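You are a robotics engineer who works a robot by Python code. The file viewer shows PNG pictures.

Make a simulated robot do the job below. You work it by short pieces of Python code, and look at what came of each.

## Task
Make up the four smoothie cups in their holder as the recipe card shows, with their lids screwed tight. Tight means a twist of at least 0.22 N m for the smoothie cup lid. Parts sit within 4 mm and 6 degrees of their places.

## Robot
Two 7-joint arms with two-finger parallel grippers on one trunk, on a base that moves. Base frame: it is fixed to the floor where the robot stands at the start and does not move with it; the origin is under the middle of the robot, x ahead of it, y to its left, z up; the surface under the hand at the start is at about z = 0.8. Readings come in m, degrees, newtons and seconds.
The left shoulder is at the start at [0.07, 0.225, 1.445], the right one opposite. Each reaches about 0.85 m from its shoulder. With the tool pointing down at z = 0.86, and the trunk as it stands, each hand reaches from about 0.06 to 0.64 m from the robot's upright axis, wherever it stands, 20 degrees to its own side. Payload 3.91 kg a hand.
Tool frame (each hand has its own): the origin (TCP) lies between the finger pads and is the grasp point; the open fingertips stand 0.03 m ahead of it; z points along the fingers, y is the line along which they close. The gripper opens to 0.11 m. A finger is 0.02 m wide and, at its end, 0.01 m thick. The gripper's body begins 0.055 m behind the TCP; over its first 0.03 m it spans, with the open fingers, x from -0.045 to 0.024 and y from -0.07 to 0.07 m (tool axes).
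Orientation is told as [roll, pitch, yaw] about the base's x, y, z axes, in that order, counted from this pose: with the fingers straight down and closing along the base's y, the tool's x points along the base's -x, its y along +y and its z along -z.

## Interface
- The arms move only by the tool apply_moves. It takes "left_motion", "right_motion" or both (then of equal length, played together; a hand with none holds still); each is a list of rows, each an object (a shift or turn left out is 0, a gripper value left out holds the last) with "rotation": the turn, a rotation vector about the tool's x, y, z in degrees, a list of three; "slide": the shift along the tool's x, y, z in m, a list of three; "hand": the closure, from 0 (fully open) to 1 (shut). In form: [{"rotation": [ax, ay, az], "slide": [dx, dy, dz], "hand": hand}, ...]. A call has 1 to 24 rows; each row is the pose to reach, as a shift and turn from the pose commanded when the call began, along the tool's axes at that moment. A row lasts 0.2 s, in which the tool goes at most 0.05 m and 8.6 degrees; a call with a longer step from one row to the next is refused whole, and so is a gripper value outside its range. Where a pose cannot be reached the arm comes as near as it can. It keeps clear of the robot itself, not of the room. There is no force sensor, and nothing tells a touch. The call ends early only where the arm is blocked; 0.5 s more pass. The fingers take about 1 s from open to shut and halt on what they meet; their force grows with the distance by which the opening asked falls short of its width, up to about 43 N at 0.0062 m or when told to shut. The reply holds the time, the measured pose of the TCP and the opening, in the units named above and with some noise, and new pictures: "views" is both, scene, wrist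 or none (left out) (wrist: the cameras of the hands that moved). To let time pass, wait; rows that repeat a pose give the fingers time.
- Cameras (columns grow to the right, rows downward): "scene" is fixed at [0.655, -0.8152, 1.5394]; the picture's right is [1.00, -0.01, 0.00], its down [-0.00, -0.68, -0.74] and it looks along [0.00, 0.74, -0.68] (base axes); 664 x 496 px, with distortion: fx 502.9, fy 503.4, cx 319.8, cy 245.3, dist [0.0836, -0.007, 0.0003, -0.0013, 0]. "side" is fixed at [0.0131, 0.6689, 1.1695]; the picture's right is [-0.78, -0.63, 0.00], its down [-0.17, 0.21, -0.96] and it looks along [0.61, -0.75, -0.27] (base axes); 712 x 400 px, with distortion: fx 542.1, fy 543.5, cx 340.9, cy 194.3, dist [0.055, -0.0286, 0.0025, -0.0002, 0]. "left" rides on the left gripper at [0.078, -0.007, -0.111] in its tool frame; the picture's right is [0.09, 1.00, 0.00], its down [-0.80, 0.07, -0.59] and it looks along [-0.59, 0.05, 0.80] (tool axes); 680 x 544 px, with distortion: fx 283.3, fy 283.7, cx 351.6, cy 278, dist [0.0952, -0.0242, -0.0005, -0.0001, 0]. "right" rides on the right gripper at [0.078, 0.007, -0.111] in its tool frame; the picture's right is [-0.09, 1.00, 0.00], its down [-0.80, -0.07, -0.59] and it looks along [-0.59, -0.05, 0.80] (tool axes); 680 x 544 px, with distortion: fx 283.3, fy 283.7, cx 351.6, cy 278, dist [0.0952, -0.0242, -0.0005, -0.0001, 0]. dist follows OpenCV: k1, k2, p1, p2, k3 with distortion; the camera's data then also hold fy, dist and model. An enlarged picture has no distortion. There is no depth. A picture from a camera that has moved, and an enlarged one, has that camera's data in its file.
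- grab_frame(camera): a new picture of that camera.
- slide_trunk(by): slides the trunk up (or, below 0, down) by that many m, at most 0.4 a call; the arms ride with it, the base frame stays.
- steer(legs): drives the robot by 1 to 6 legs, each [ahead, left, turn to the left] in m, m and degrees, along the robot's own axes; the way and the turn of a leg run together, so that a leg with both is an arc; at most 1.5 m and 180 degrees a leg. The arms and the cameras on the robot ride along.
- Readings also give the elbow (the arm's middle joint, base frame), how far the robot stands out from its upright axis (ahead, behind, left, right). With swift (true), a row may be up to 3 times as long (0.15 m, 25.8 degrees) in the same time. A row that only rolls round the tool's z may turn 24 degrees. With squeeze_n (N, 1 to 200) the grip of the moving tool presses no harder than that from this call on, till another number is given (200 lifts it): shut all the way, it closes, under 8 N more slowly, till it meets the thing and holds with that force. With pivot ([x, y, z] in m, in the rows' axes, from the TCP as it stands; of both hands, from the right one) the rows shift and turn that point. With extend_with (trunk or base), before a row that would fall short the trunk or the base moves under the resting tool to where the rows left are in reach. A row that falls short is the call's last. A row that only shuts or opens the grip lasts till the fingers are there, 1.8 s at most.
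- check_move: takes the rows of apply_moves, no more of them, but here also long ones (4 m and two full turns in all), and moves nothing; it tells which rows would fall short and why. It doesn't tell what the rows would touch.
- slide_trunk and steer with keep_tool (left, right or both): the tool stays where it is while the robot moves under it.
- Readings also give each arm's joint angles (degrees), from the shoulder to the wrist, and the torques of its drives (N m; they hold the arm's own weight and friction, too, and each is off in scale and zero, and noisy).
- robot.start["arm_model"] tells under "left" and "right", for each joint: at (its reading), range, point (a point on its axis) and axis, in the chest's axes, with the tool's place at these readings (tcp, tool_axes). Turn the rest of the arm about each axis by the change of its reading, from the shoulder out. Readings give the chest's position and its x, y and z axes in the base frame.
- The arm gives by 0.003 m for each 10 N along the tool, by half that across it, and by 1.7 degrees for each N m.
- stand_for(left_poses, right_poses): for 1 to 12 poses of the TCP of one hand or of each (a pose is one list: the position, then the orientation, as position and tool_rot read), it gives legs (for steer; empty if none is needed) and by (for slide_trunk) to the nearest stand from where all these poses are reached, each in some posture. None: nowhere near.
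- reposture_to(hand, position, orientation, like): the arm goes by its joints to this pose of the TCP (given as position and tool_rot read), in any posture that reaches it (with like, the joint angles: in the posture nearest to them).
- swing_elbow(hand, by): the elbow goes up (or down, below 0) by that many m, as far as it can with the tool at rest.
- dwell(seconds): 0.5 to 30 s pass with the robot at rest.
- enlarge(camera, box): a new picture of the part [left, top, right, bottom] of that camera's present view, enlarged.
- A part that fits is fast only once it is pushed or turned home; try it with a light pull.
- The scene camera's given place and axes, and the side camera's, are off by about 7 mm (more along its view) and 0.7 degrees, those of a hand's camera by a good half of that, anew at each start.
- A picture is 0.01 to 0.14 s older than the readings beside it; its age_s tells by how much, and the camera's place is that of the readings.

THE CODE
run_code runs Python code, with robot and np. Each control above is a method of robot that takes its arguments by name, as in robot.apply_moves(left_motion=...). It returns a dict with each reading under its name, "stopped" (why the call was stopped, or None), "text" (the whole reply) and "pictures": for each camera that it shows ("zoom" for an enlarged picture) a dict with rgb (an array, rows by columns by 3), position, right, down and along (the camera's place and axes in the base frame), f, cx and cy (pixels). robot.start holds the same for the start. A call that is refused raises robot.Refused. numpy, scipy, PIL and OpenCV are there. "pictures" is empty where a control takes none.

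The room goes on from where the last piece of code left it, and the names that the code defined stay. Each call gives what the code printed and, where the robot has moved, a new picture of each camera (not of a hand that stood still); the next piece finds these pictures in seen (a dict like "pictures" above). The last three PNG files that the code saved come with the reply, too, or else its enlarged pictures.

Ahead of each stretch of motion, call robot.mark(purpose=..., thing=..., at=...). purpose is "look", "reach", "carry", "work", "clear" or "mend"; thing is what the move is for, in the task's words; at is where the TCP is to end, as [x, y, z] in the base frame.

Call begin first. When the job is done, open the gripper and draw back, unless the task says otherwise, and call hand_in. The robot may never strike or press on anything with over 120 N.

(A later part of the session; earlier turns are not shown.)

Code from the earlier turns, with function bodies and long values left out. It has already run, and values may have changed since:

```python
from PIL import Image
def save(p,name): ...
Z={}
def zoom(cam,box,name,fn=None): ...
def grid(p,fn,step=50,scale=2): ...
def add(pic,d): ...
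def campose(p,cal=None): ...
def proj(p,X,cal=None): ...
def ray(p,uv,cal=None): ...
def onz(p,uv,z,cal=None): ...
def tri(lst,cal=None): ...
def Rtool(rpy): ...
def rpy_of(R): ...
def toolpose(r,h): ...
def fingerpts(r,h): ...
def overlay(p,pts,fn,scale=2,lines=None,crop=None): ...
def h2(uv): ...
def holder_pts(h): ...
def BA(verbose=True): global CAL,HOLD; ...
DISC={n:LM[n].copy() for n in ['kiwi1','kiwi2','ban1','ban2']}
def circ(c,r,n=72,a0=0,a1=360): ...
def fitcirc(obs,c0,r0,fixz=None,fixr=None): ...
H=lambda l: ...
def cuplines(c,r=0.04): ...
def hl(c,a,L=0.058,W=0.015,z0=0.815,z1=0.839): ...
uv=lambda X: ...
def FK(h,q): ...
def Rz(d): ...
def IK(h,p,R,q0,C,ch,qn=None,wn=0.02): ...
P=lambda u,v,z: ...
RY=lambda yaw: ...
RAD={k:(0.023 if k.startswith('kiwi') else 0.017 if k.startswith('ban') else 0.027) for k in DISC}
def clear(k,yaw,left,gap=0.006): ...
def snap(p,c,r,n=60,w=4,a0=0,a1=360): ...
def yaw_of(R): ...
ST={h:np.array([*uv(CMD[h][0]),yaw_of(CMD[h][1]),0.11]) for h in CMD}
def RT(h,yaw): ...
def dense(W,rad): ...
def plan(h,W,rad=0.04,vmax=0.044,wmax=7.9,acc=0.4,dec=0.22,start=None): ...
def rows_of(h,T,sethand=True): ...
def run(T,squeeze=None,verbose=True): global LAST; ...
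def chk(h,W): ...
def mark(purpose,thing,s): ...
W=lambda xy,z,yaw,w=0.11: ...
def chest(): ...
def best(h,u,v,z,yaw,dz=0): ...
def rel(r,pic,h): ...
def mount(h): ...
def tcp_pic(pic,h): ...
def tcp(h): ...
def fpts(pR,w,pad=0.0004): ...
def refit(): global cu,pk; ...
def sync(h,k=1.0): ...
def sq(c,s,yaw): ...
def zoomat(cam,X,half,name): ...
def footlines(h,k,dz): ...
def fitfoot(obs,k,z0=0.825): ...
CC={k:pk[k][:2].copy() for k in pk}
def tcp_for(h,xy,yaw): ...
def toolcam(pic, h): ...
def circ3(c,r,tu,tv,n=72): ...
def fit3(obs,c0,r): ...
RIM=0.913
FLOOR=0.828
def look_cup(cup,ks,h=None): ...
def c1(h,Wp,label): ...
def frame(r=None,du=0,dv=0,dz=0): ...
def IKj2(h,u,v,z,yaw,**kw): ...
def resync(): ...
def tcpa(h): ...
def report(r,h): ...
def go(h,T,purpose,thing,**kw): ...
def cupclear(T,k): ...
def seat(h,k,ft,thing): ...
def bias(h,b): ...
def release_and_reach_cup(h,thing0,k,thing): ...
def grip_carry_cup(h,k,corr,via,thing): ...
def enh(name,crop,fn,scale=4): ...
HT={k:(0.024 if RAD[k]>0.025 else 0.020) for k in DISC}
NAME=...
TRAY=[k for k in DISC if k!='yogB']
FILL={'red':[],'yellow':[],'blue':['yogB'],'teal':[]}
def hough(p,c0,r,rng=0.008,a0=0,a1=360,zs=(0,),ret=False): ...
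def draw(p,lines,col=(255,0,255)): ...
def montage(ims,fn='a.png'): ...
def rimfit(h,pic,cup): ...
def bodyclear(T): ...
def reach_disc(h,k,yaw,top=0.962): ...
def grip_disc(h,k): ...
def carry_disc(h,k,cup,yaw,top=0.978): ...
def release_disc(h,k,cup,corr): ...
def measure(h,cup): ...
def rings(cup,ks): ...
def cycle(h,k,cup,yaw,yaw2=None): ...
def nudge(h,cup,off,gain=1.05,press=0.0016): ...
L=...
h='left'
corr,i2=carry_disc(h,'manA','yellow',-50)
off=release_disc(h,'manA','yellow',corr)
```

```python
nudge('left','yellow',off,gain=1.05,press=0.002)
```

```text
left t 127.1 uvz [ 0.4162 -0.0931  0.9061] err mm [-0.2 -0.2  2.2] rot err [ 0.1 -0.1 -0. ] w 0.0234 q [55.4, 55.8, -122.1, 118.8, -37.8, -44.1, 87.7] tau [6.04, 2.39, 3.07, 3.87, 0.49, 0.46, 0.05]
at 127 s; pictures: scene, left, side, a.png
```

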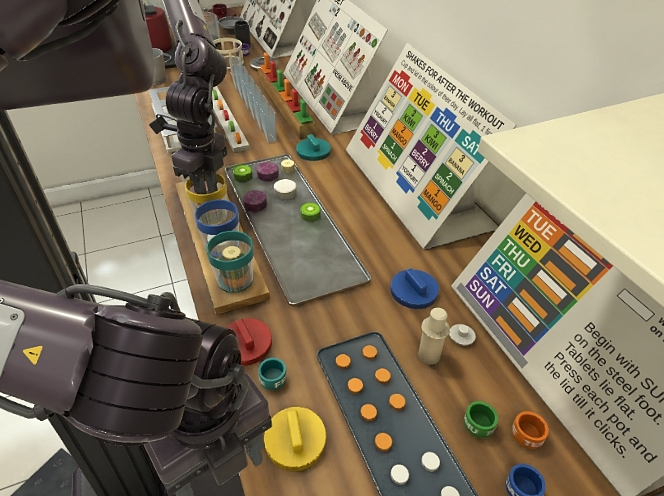

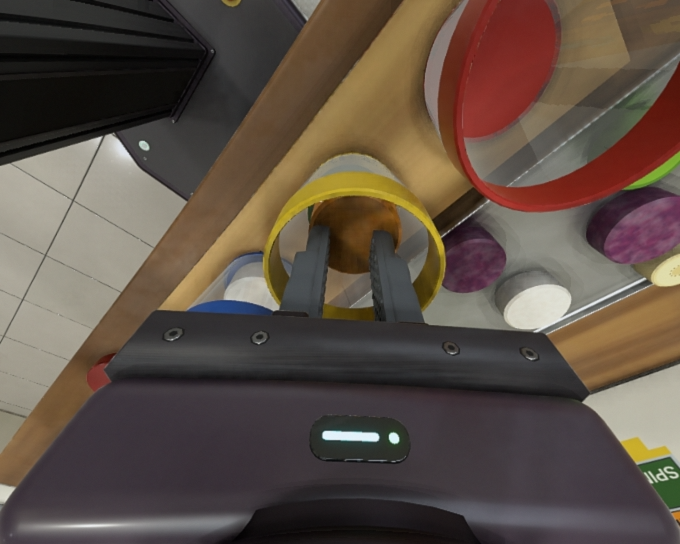

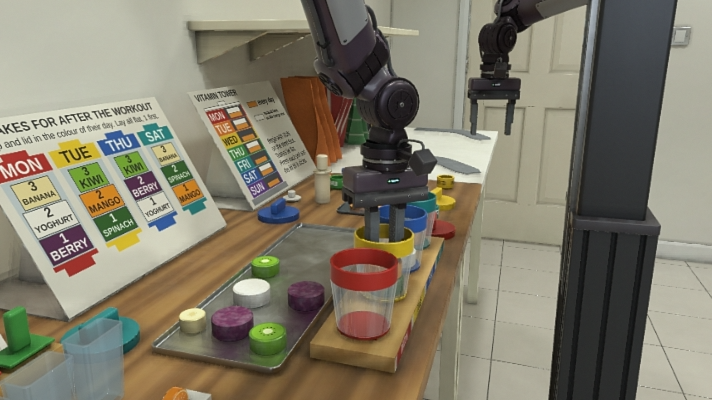

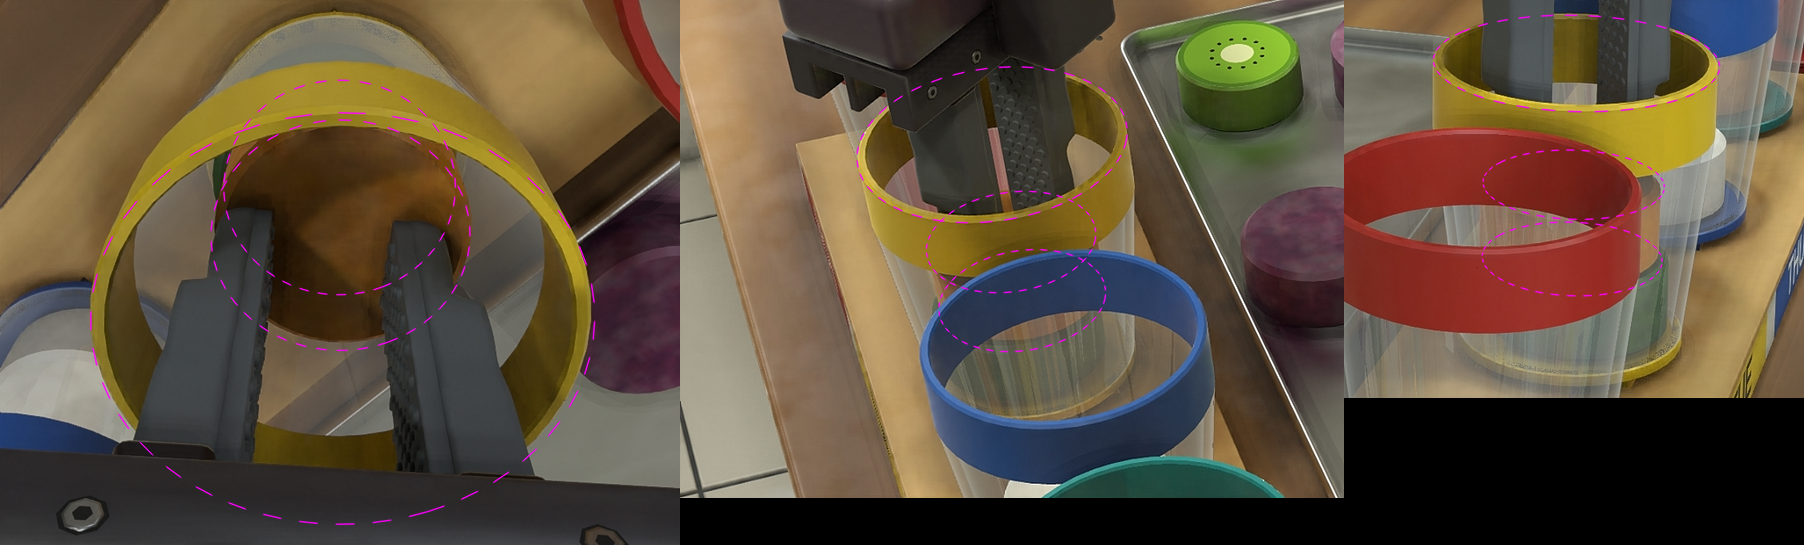

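```python
bias('left',[-0.0003,-0.0002,0.0003])
off=cycle('left','berB','blue',-22,-35)
```

```text
berB finger clearance mm 30
10 rows; body clearance 22
left t 129.5 uvz [ 0.5228 -0.0606  0.8492] err mm [-0.7 -0.9  0.1] rot err [-0.2 -0.2 -0.1] w 0.0678 q [54.2, 50.6, -114.3, 96.8, -37.9, -28.0, 106.4] tau [9.97, 3.5, 5.25, 3.39, -0.03, -0.16, 0.03] 
w 0.0524 disc top in tool by pose [ 0.9  0.  21.4] by picture [ 0.9 -0.3]
left t 134.5 uvz [ 0.4173 -0.1946  0.9451] err mm [0.5 0.9 0.1] rot err [-0.3 -0.   0.3] w 0.0524 q [56.2, 34.2, -114.6, 119.7, -63.2, -46.2, 136.4] tau [8.54, 1.34, 4.58, 5.42, 0.11, -0.17, -0.08] 
cup - disc by picture [-1.7 -0.4] by pose [-0.5 -0.8] tips above rim 2.1
blue berB offset from cup axis mm [-0.8  0.3] = 0.8 score 3.83
at 136 s; pictures: scene, left, side, a.png
```

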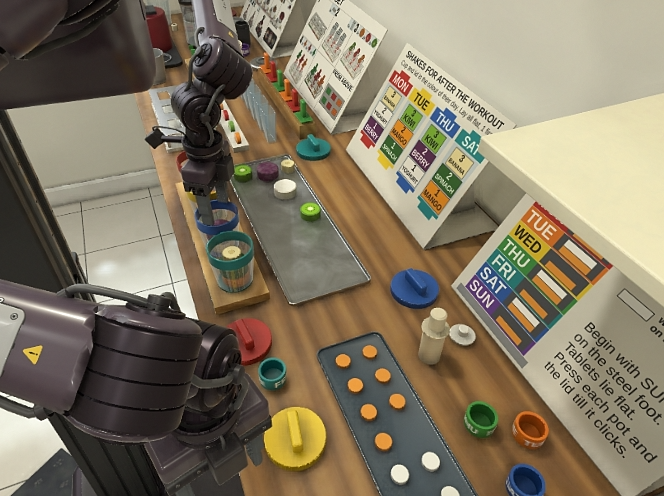

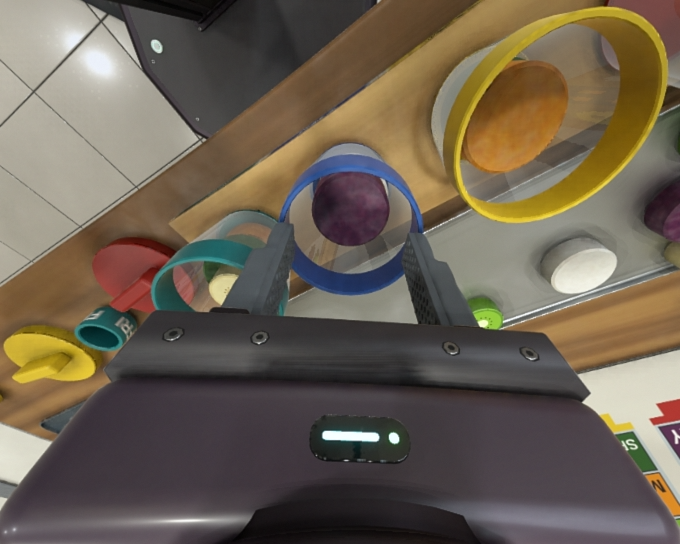

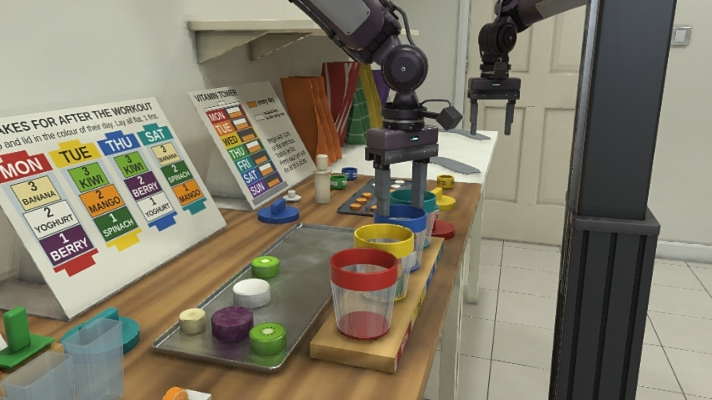

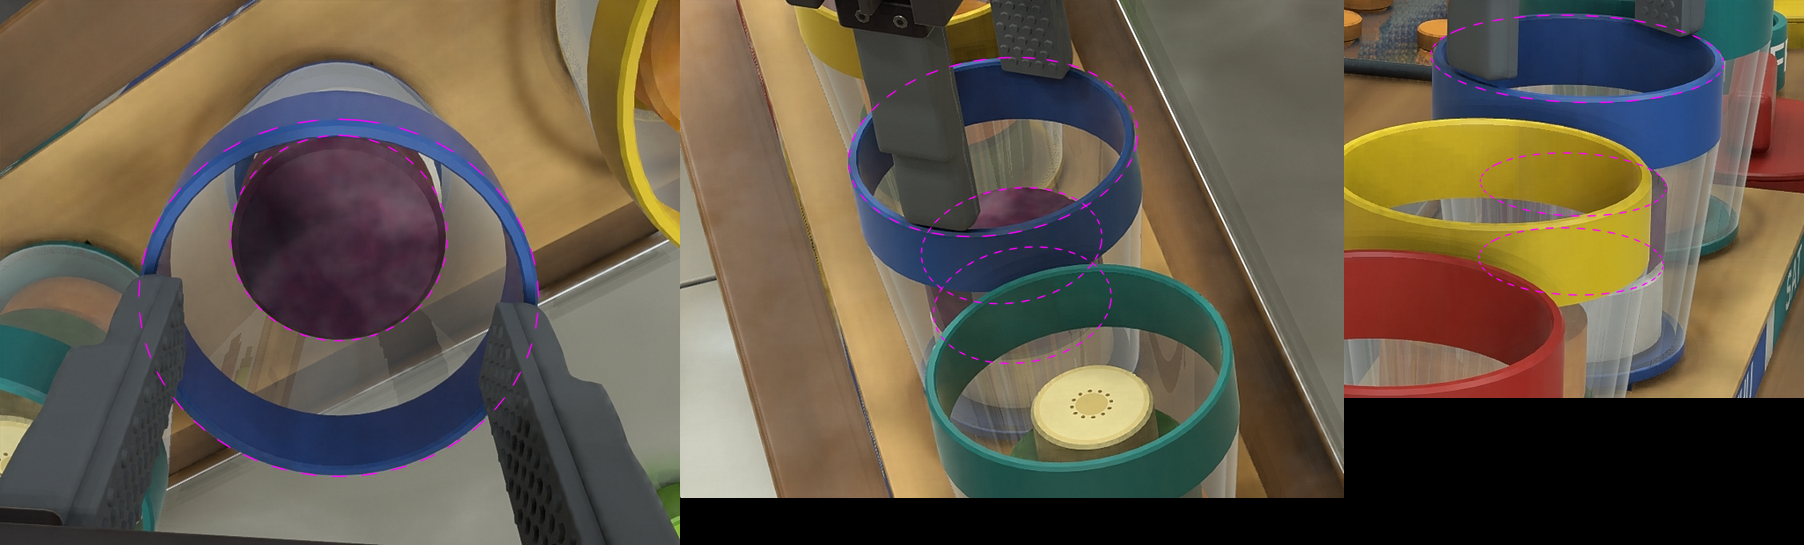

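```python
h='left'; bias(h,[0.0005,0.0003,0])
reach_disc(h,'kiwi2',-40); grip_disc(h,'kiwi2')
pre=draw(zoomat('scene',P(*CC['blue'],0.87),50,'scp'),rings('blue',FILL['blue'])); montage([pre],'b.png')
corr,i2=carry_disc(h,'kiwi2','blue',-45)
assert np.linalg.norm(corr)<0.0029
off=release_disc(h,'kiwi2','blue',corr)
```

```text
kiwi2 finger clearance mm 51
10 rows; body clearance 108
left t 139.4 uvz [ 0.628  -0.1447  0.8449] err mm [-1.1 -0.8 -1. ] rot err [-0.3 -0.2  0.2] w 0.0608 q [59.5, 28.9, -112.2, 76.2, -47.3, -18.4, 96.5] tau [14.35, 1.83, 5.72, 2.31, 0.03, -0.11, -0.02] 
w 0.0446 disc top in tool by pose [-0.4  0.  21.2] by picture [-0.4 -0.3]
left t 144.3 uvz [ 0.4137 -0.194   0.9198] err mm [-2.1  0.8  0.1] rot err [-0.5 -0.1 -0.2] w 0.0446 q [55.0, 33.7, -117.6, 115.8, -56.0, -46.7, 120.2] tau [9.02, 0.71, 4.81, 5.39, -0.01, 0.02, 0.0] 
cup - disc by picture [ 0.4 -0.1] by pose [ 2.1 -0.6] tips above rim -23.2
blue kiwi2 offset from cup axis mm [-0.2 -1.2] = 1.2 score 3.7
at 145 s; pictures: scene, left, side, b.png, a.png
```

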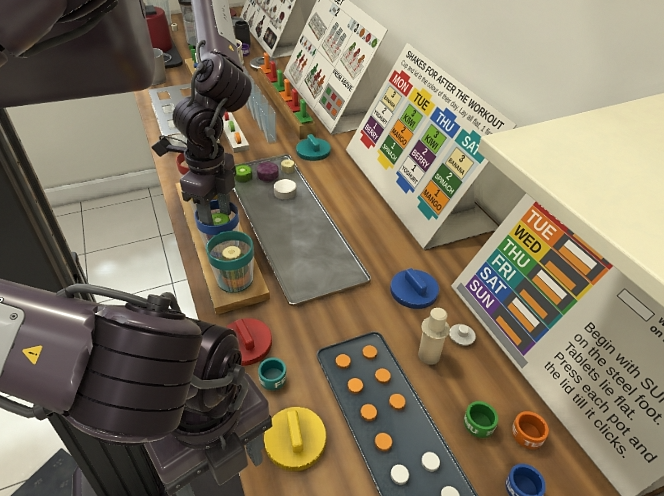

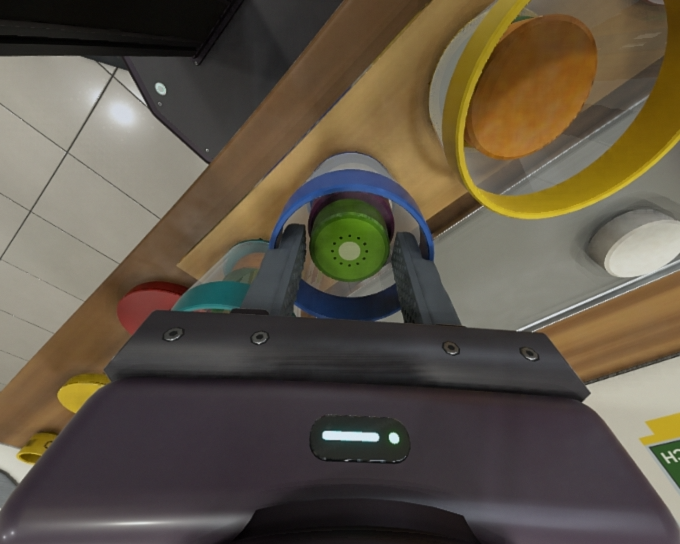

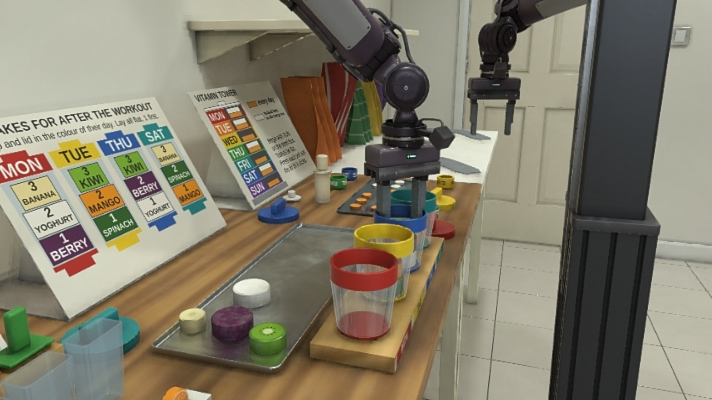

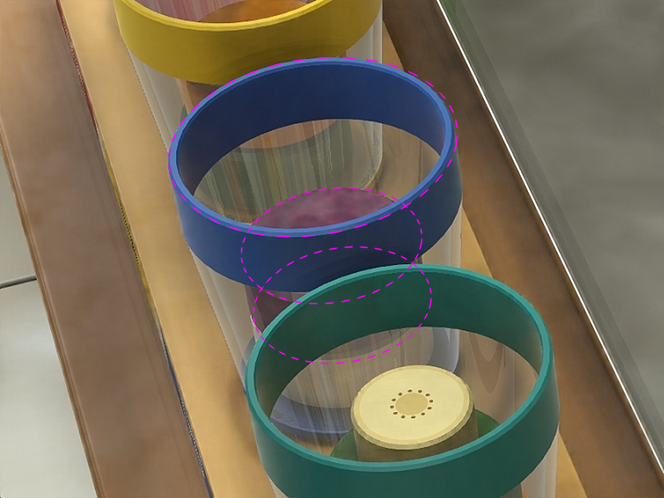

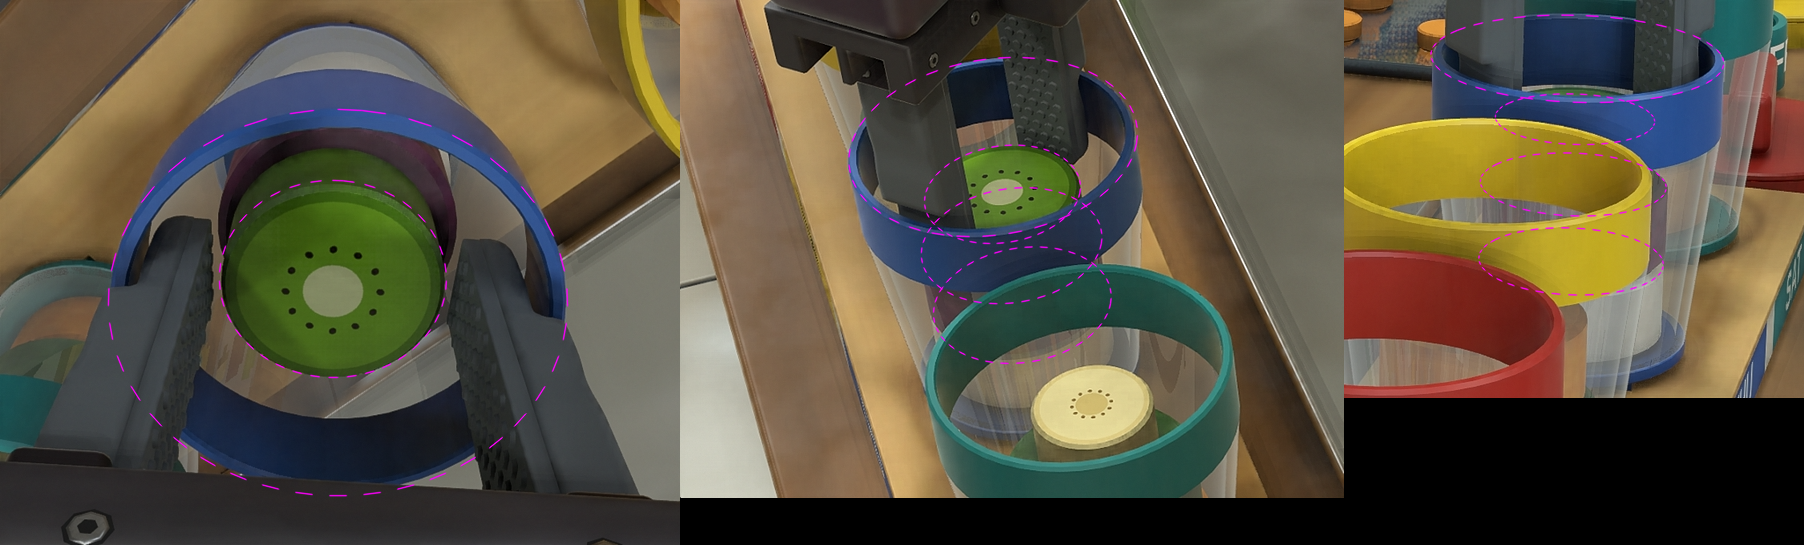

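```python
def reach_disc(h,k,yaw,top=0.962):
    s=ST[h].copy(); d=uv(DISC[k]); w=2*RAD[k]+0.014; zg=d[2]+0.03-0.0085
    print(k,'finger clearance mm',round(clear(k,yaw,TRAY,0.007)*1000))
    f=np.clip(0.085/(d[0]-s[0]),0.2,0.8); m=s[:2]+f*(d[:2]-s[:2]); ym=s[3]+(yaw-s[3])*max(f,0.6)
    pts=[W(m,top,ym,w),W(d,0.905,yaw,w),W(d,zg,yaw,w)]
    pts=([W(s,top+0.012,s[3],s[4])] if s[2]<0.94 else [W(s[:2]+0.1*(m-s[:2]),top-0.003,s[3],s[4])])+pts
    T=plan(h,pts,rad=[0.022,0.04,0.03]); T[:,4]=np.where(np.linalg.norm(T[:,:2]-s[:2],axis=1)<0.01,s[4],w); print(len(T),'rows; body clearance',bodyclear(T)); assert bodyclear(T)>8
    go(h,T,'reach',NAME[k[:3]])
bias('left',[-0.0006,0,0])
off=cycle('left','kiwi1','yellow',-20,-35)
```

```text
kiwi1 finger clearance mm 31
13 rows; body clearance 22
left t 148.6 uvz [0.5261 0.0598 0.8461] err mm [-0.5 -0.9  0.3] rot err [-0.3  0.1  0. ] w 0.0598 q [57.3, 63.0, -118.9, 91.7, -31.2, -16.3, 94.5] tau [9.44, 6.58, 4.33, 2.07, 0.02, -0.09, 0.01] 
w 0.0447 disc top in tool by pose [-0.2  0.  22.6] by picture [ 0.3 -0.1]
left t 153.0 uvz [ 0.4152 -0.0909  0.9214] err mm [-1.5 -0.4  0.3] rot err [-0.3 -0.1  0.1] w 0.0447 q [56.2, 58.5, -121.5, 121.7, -39.0, -44.3, 102.7] tau [6.64, 3.99, 3.6, 5.17, 0.12, -0.13, -0.05] 
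cup - disc by picture [-0.4  0.8] by pose [1.4 0.5] tips above rim -21.6
yellow kiwi1 offset from cup axis mm [-1.1 -0.9] = 1.4 score 3.75
at 154 s; pictures: scene, left, side, a.png
```

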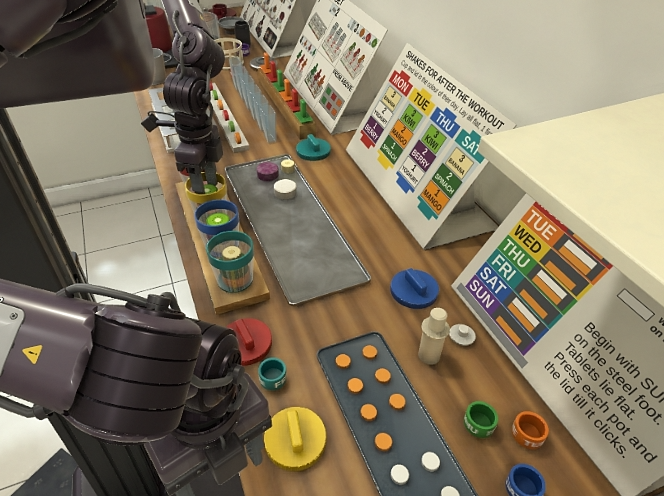

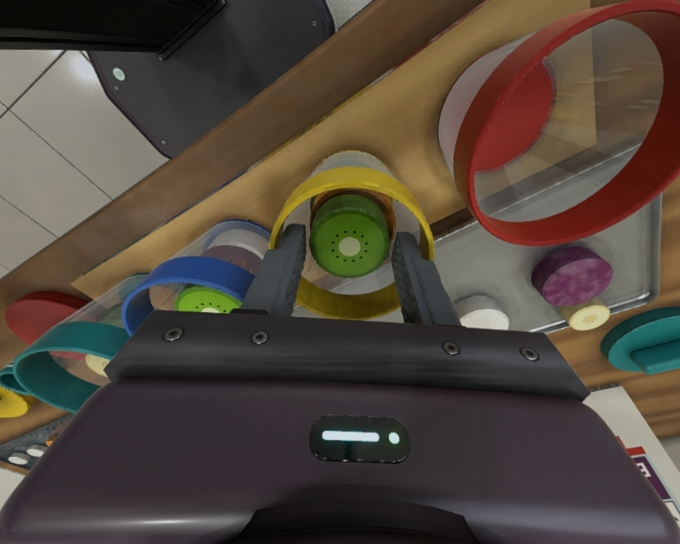

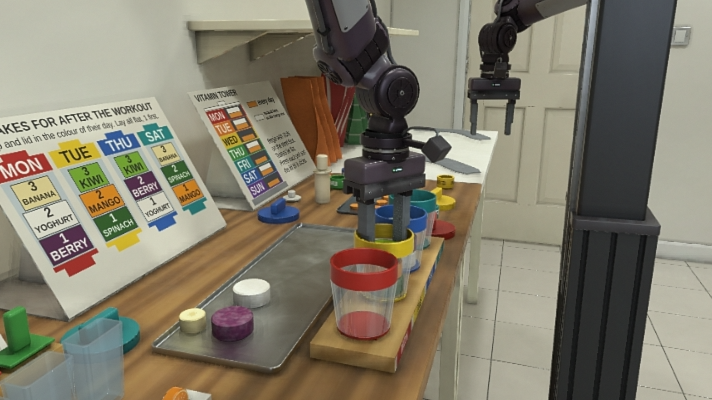

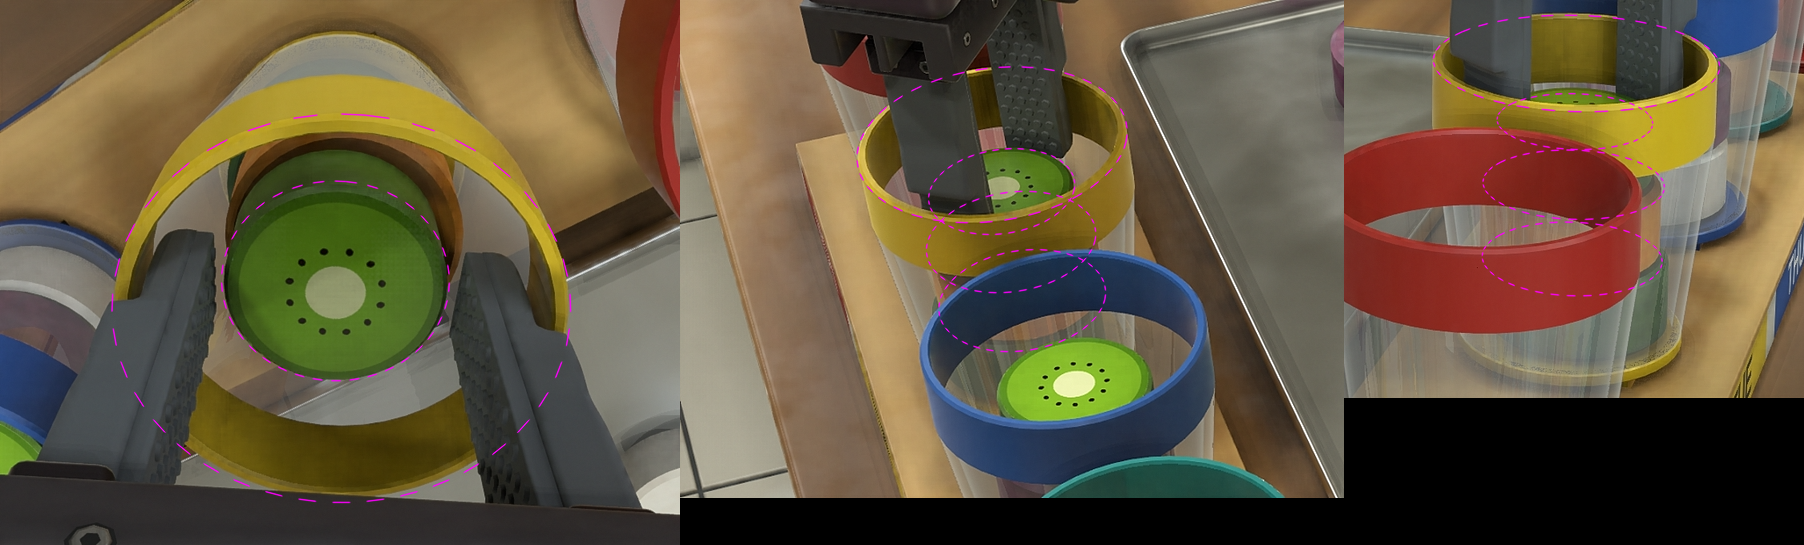

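```python
off=cycle('left','berA','red',-25,-35)
```

```text
berA finger clearance mm 21
11 rows; body clearance 78
left t 157.2 uvz [0.5852 0.0445 0.8494] err mm [-0.3  1.4 -0.3] rot err [ 0.1 -0.  -0.1] w 0.0677 q [60.6, 55.6, -117.1, 84.7, -36.8, -12.9, 92.7] tau [11.36, 5.4, 4.85, 1.84, 0.09, -0.02, -0.04] 
w 0.0527 disc top in tool by pose [ 0.4  0.  22. ] by picture [-0.1  0.2]
left t 162.0 uvz [0.4167 0.0129 0.9458] err mm [-0.  -0.2  0.8] rot err [-0.1 -0.2  0.1] w 0.0527 q [59.5, 83.0, -122.2, 124.6, -33.0, -34.5, 79.5] tau [3.74, 5.18, 3.48, 4.33, 0.04, -0.11, 0.04] 
cup - disc by picture [ 0.3 -0.6] by pose [-0.1  0.3] tips above rim 2.8
red berA offset from cup axis mm [ 0.2 -0.6] = 0.6 score 3.7
at 163 s; pictures: scene, left, side, a.png
```

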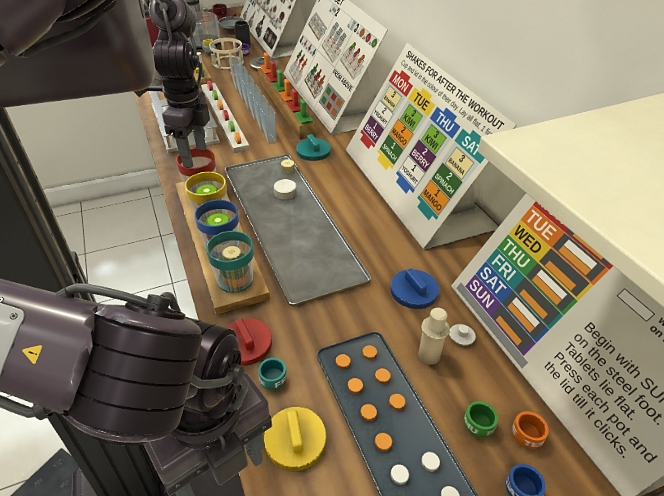

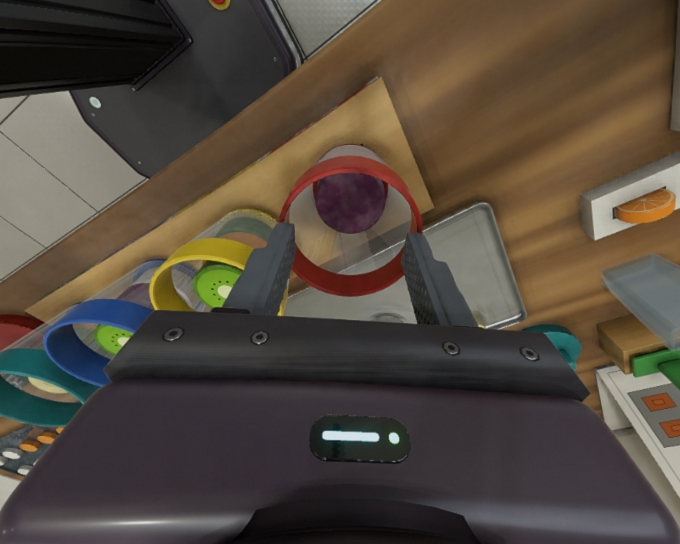

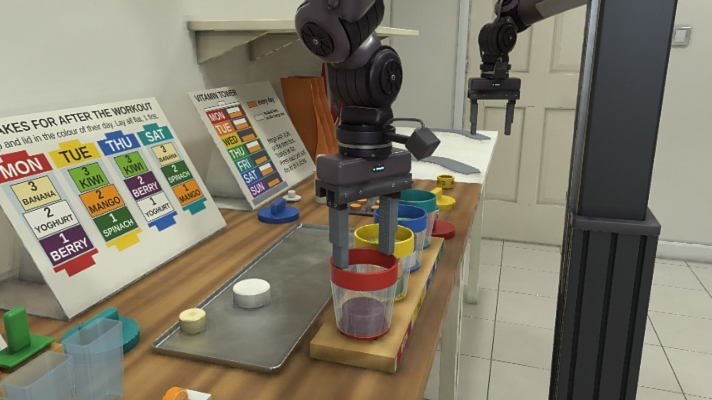

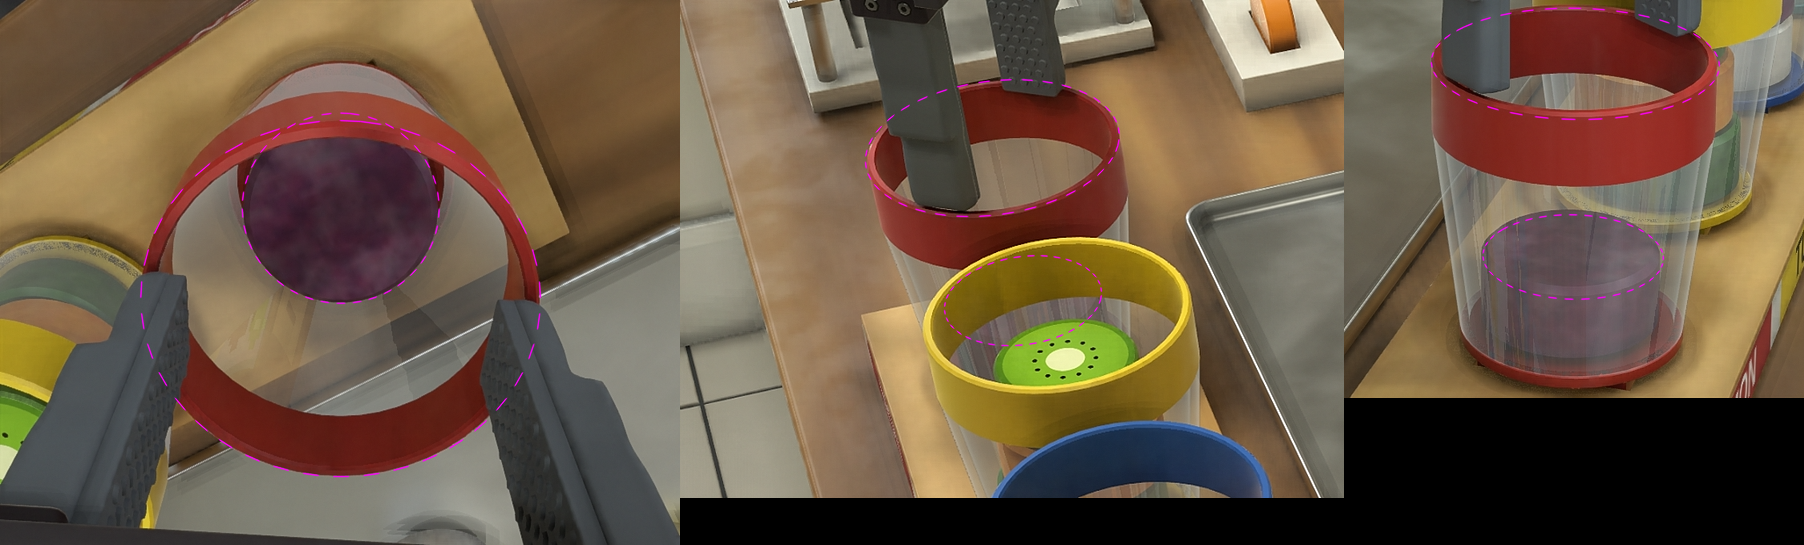

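```python
off=cycle('left','yogA','red',-35)
```

```text
yogA finger clearance mm 39
10 rows; body clearance 84
left t 165.8 uvz [ 0.6029 -0.0439  0.8485] err mm [ 0.3 -0.6 -0.2] rot err [-0.3 -0.1  0.2] w 0.0678 q [59.3, 45.0, -113.5, 83.9, -41.9, -17.4, 91.7] tau [12.81, 3.66, 5.74, 1.86, 0.01, -0.1, 0.05] 
w 0.0532 disc top in tool by pose [ 0.2  0.  22.2] by picture [-0.2 -0.3]
left t 170.9 uvz [0.4163 0.014  0.9461] err mm [-0.2  0.8  1.1] rot err [-0.3 -0.1  0.2] w 0.0532 q [56.9, 83.3, -119.4, 124.6, -33.1, -34.3, 79.2] tau [3.68, 5.66, 3.39, 4.25, 0.06, -0.02, -0.02] 
cup - disc by picture [ 0.1 -0.4] by pose [ 0.1 -0.7] tips above rim 3.1
red yogA offset from cup axis mm [ 0.4 -5.3] = 5.3 score 3.16
at 172 s; pictures: scene, side, a.png
```

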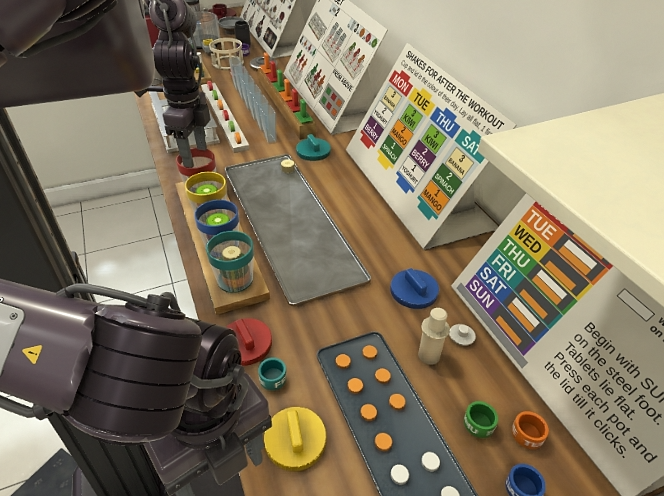

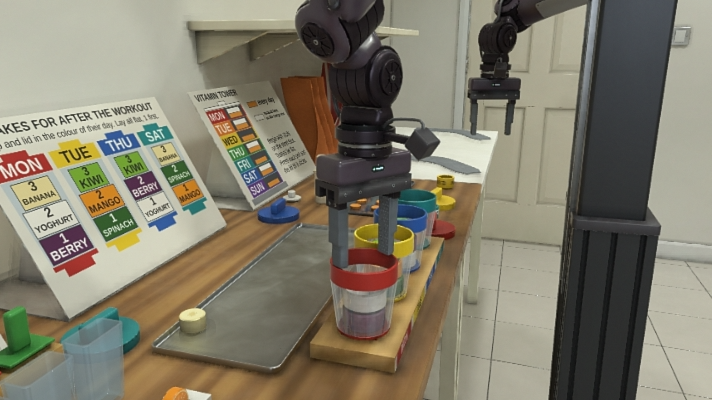

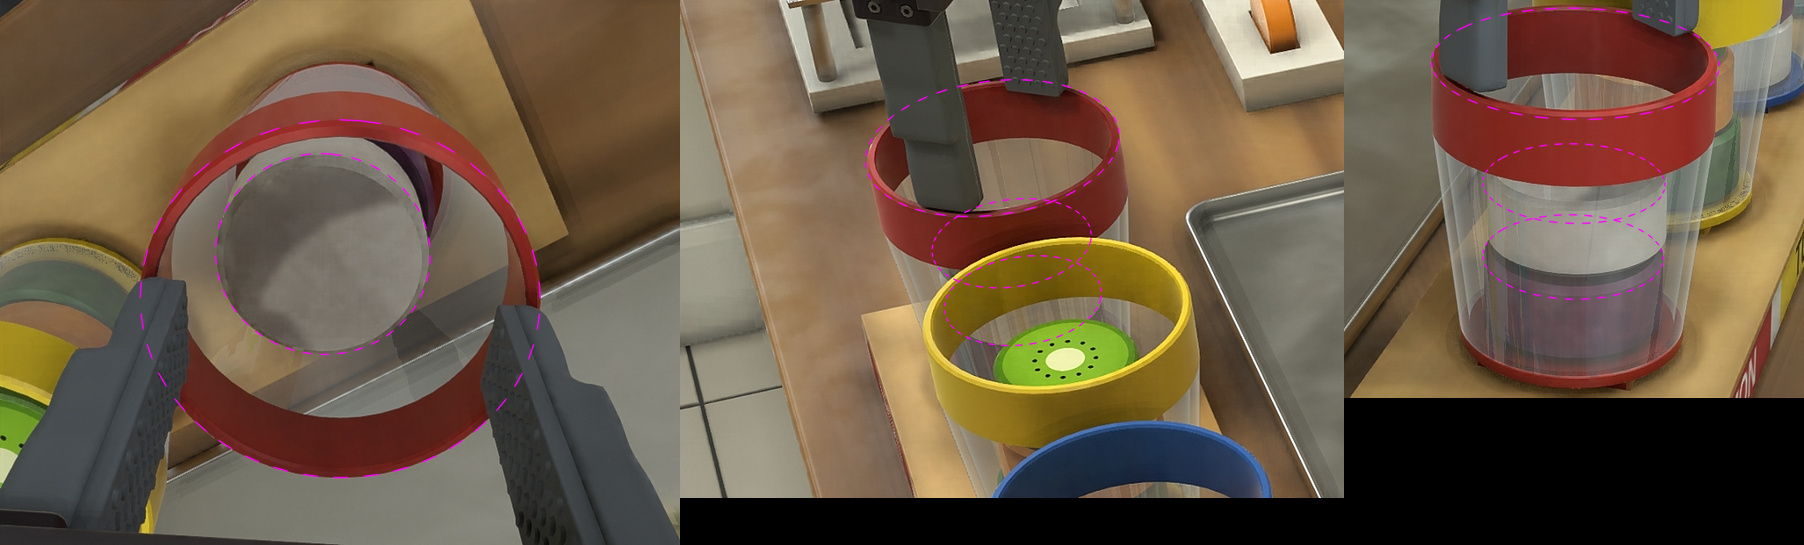

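```python
def nudge(h,cup,off,gain=1.08,press=0.0016):
    k=FILL[cup][-1]; s=ST[h].copy(); off=np.array(off)
    mark('mend',NAME[k[:3]],W(CC[cup],0.906,s[3]))
    run({h:[W(s,s[2],s[3],0.018)]},verbose=False)
    o2=measure(h,cup); Image.open('a.png').crop((0,0,680,545)).save('b.png')
    if np.linalg.norm(o2-off)<0.004: off=o2
    p,R=tcpa(h); err=uv(p)-s[:3]
    zt=FLOOR+sum(HT[j] for j in FILL[cup]); zp=zt+0.03-press-0.6*err[2]; a=CC[cup]-0.6*err[:2]+0.7*off
    T=plan(h,[W(a,zp,s[3],0.018)],dec=0.15); T=np.vstack([T,[W(a-off*gain*f,zp,s[3],0.018) for f in(0.25,0.7,1)]])
    run({h:T}); L=rings(cup,FILL[cup])
    montage([draw(zoomat(h,P(*CC[cup],0.885),125,'rh'),L),draw(zoomat('side',P(*CC[cup],0.868),85,'dc'),L)[:,130:590]])
nudge('left','red',off)
```

```text
red yogA offset from cup axis mm [ 0.1 -5.2] = 5.2 score 2.41
left t 177.3 uvz [0.4162 0.0138 0.906 ] err mm [ 0.2 -1.4  2.2] rot err [-0.3 -0.1  0.2] w 0.0183 q [55.7, 76.3, -123.9, 117.1, -26.2, -33.1, 78.6] tau [3.99, 5.24, 2.41, 2.43, -0.14, -0.19, 0.03]
at 177 s; pictures: scene, left, side, b.png, a.png
```

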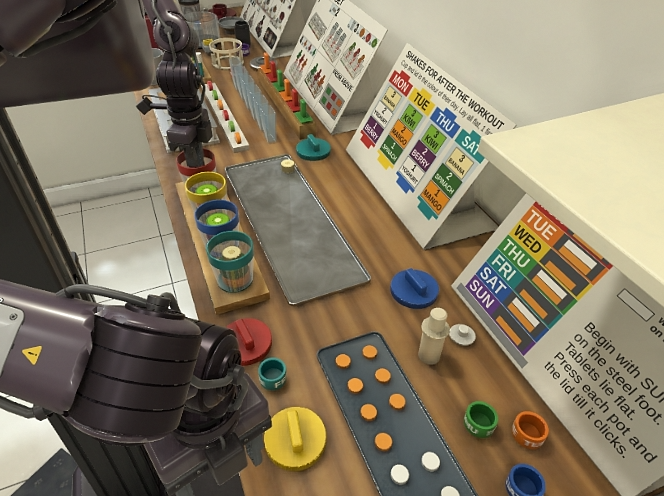

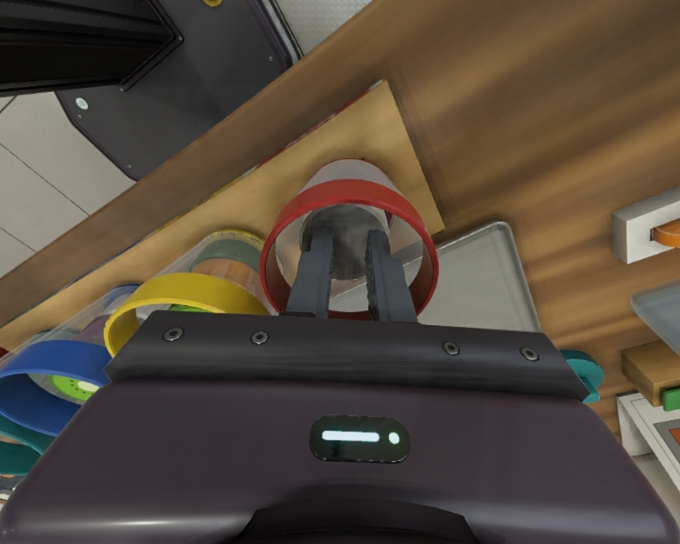

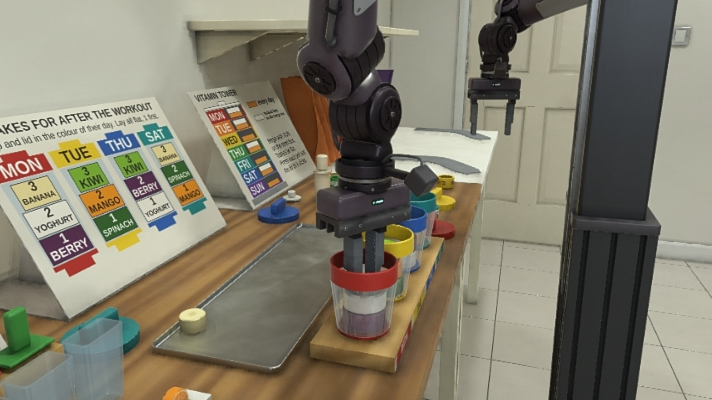

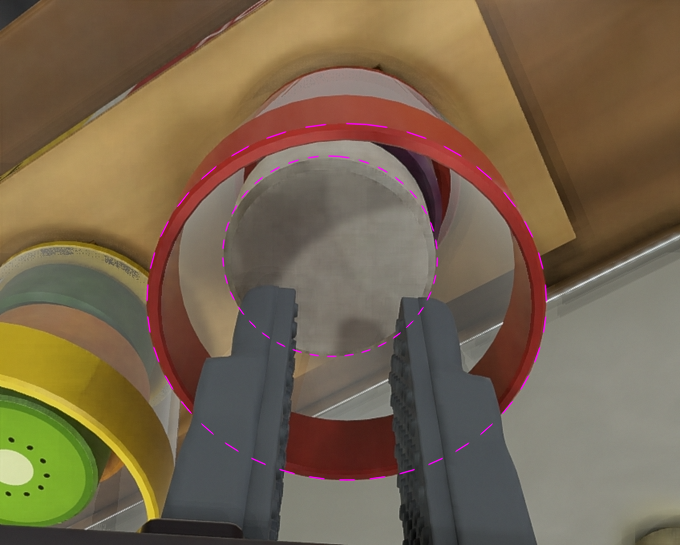

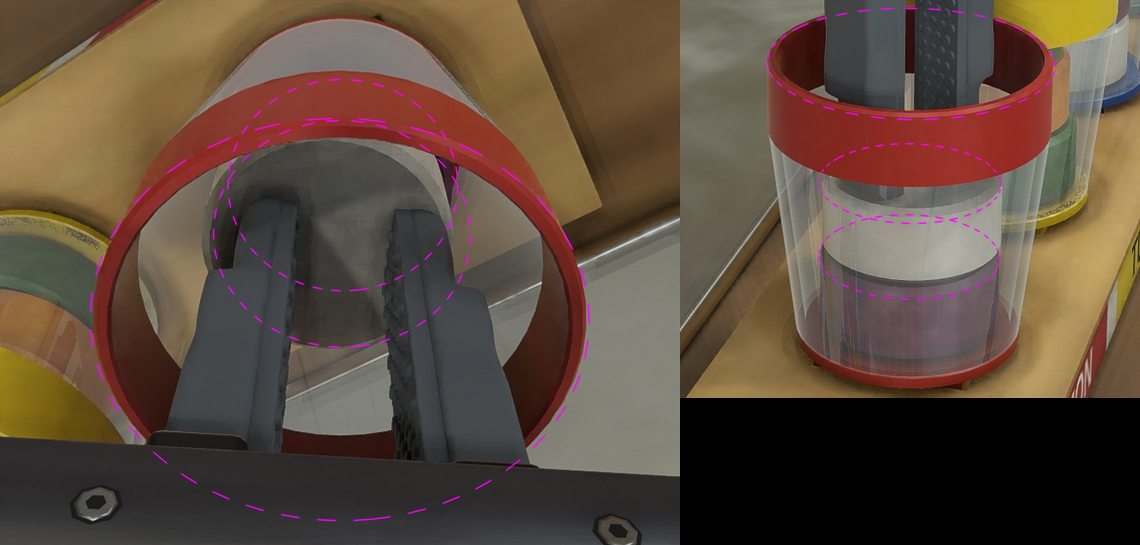

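```python
h='left'; off=measure(h,'red'); Image.open('a.png').crop((0,0,680,545)).save('b.png')
assert 0.0015<np.linalg.norm(off)<0.005
s=ST[h].copy(); run({h:[W(s[:2]-off*f,s[2],s[3],0.018) for f in(0.5,1.0)]})
off=measure(h,'red')
```

```text
red yogA offset from cup axis mm [-3.1  0.2] = 3.1 score 2.03
left t 177.8 uvz [0.4162 0.0133 0.9052] err mm [-2.9 -1.8  1.3] rot err [-0.1  0.2  0.1] w 0.0181 q [55.9, 76.1, -123.7, 116.9, -26.9, -32.8, 79.0] tau [5.61, 5.53, 3.75, 2.2, 0.54, -0.29, 0.03] 
red yogA offset from cup axis mm [-2.8  1.2] = 3.1 score 1.87
at 178 s; pictures: scene, side, b.png, a.png
```

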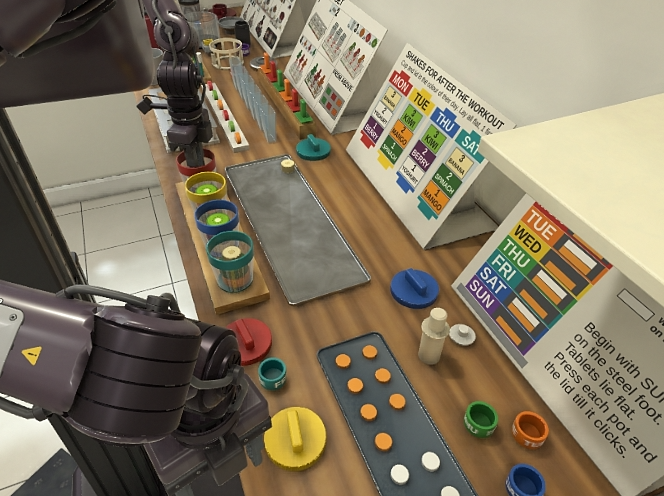

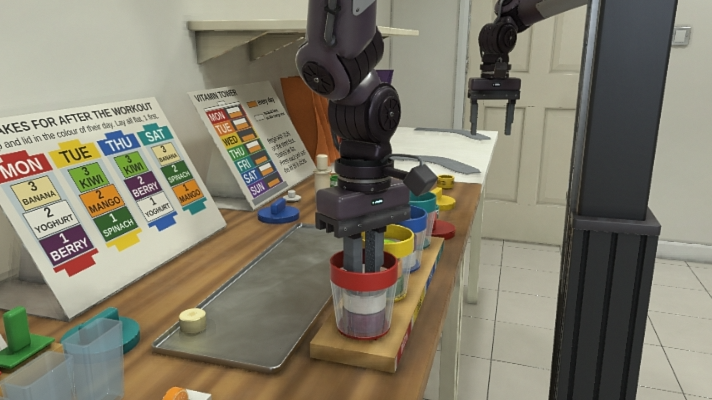

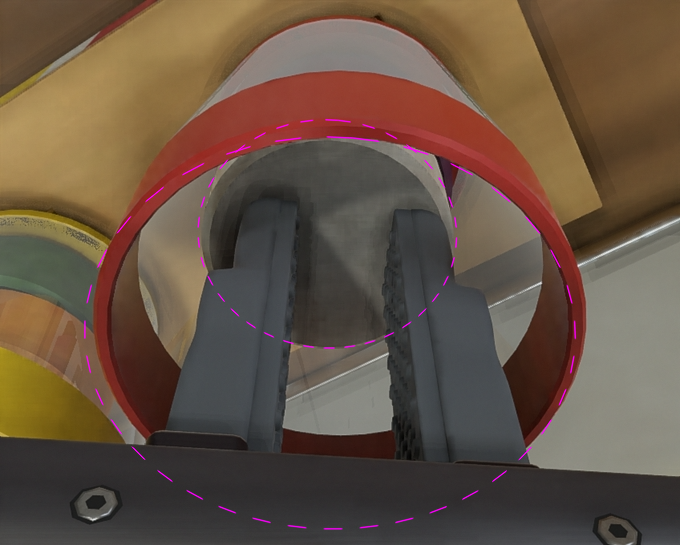

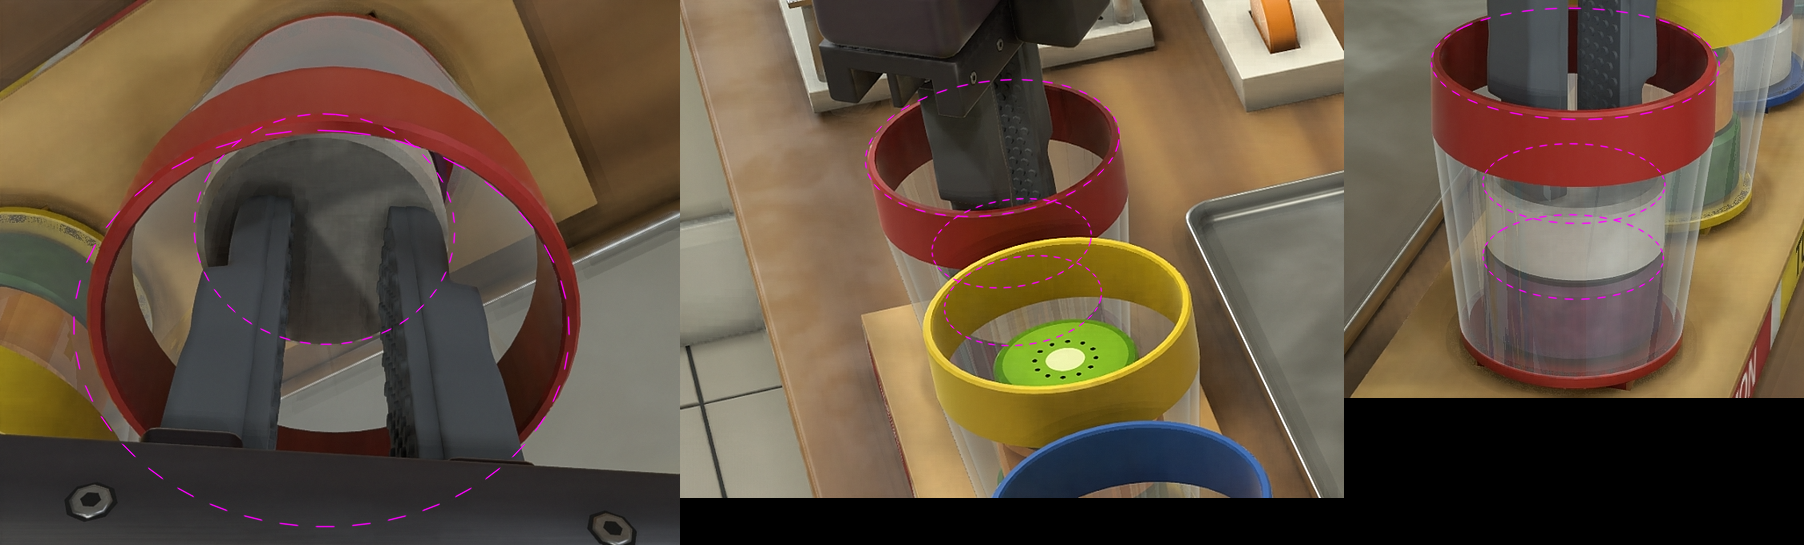

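```python
def rimfit(h,pic,cup):
    p,R=tcpa(h); q=toolcam(pic,h); F=np.diag([1.,-1,-1]); c0=F@(R.T@(P(*CC[cup],RIM-0.0005)-p))
    c=hough(q,c0,0.0417,rng=0.0015 if p[2]<0.93 else 0.003); return q,c,R@(F@c)
h='left'
ST[h][0]-=0.0015   # start the lift with less sideways preload
reach_disc(h,'ban1',-30); grip_disc(h,'ban1')
L=rings('red',FILL['red'])
pre=[draw(zoomat('side',P(*CC['red'],0.868),75,'dc'),L),draw(zoomat('scene',P(*CC['red'],0.88),35,'scp'),L)]; montage(pre,'b.png')
```

```text
ban1 finger clearance mm 1000
12 rows; body clearance 127
left t 181.2 uvz [0.6418 0.0496 0.8455] err mm [ 0.7 -0.7 -0.2] rot err [-0.1  0.  -0.1] w 0.048 q [58.7, 49.6, -110.0, 72.2, -41.9, -7.7, 83.7] tau [13.27, 5.66, 5.8, 0.87, -0.06, -0.11, 0.04] 
w 0.0328 disc top in tool by pose [ 0.2  0.  21. ] by picture [ 0.7 -0.1]
at 183 s; pictures: scene, left, side, b.png
```

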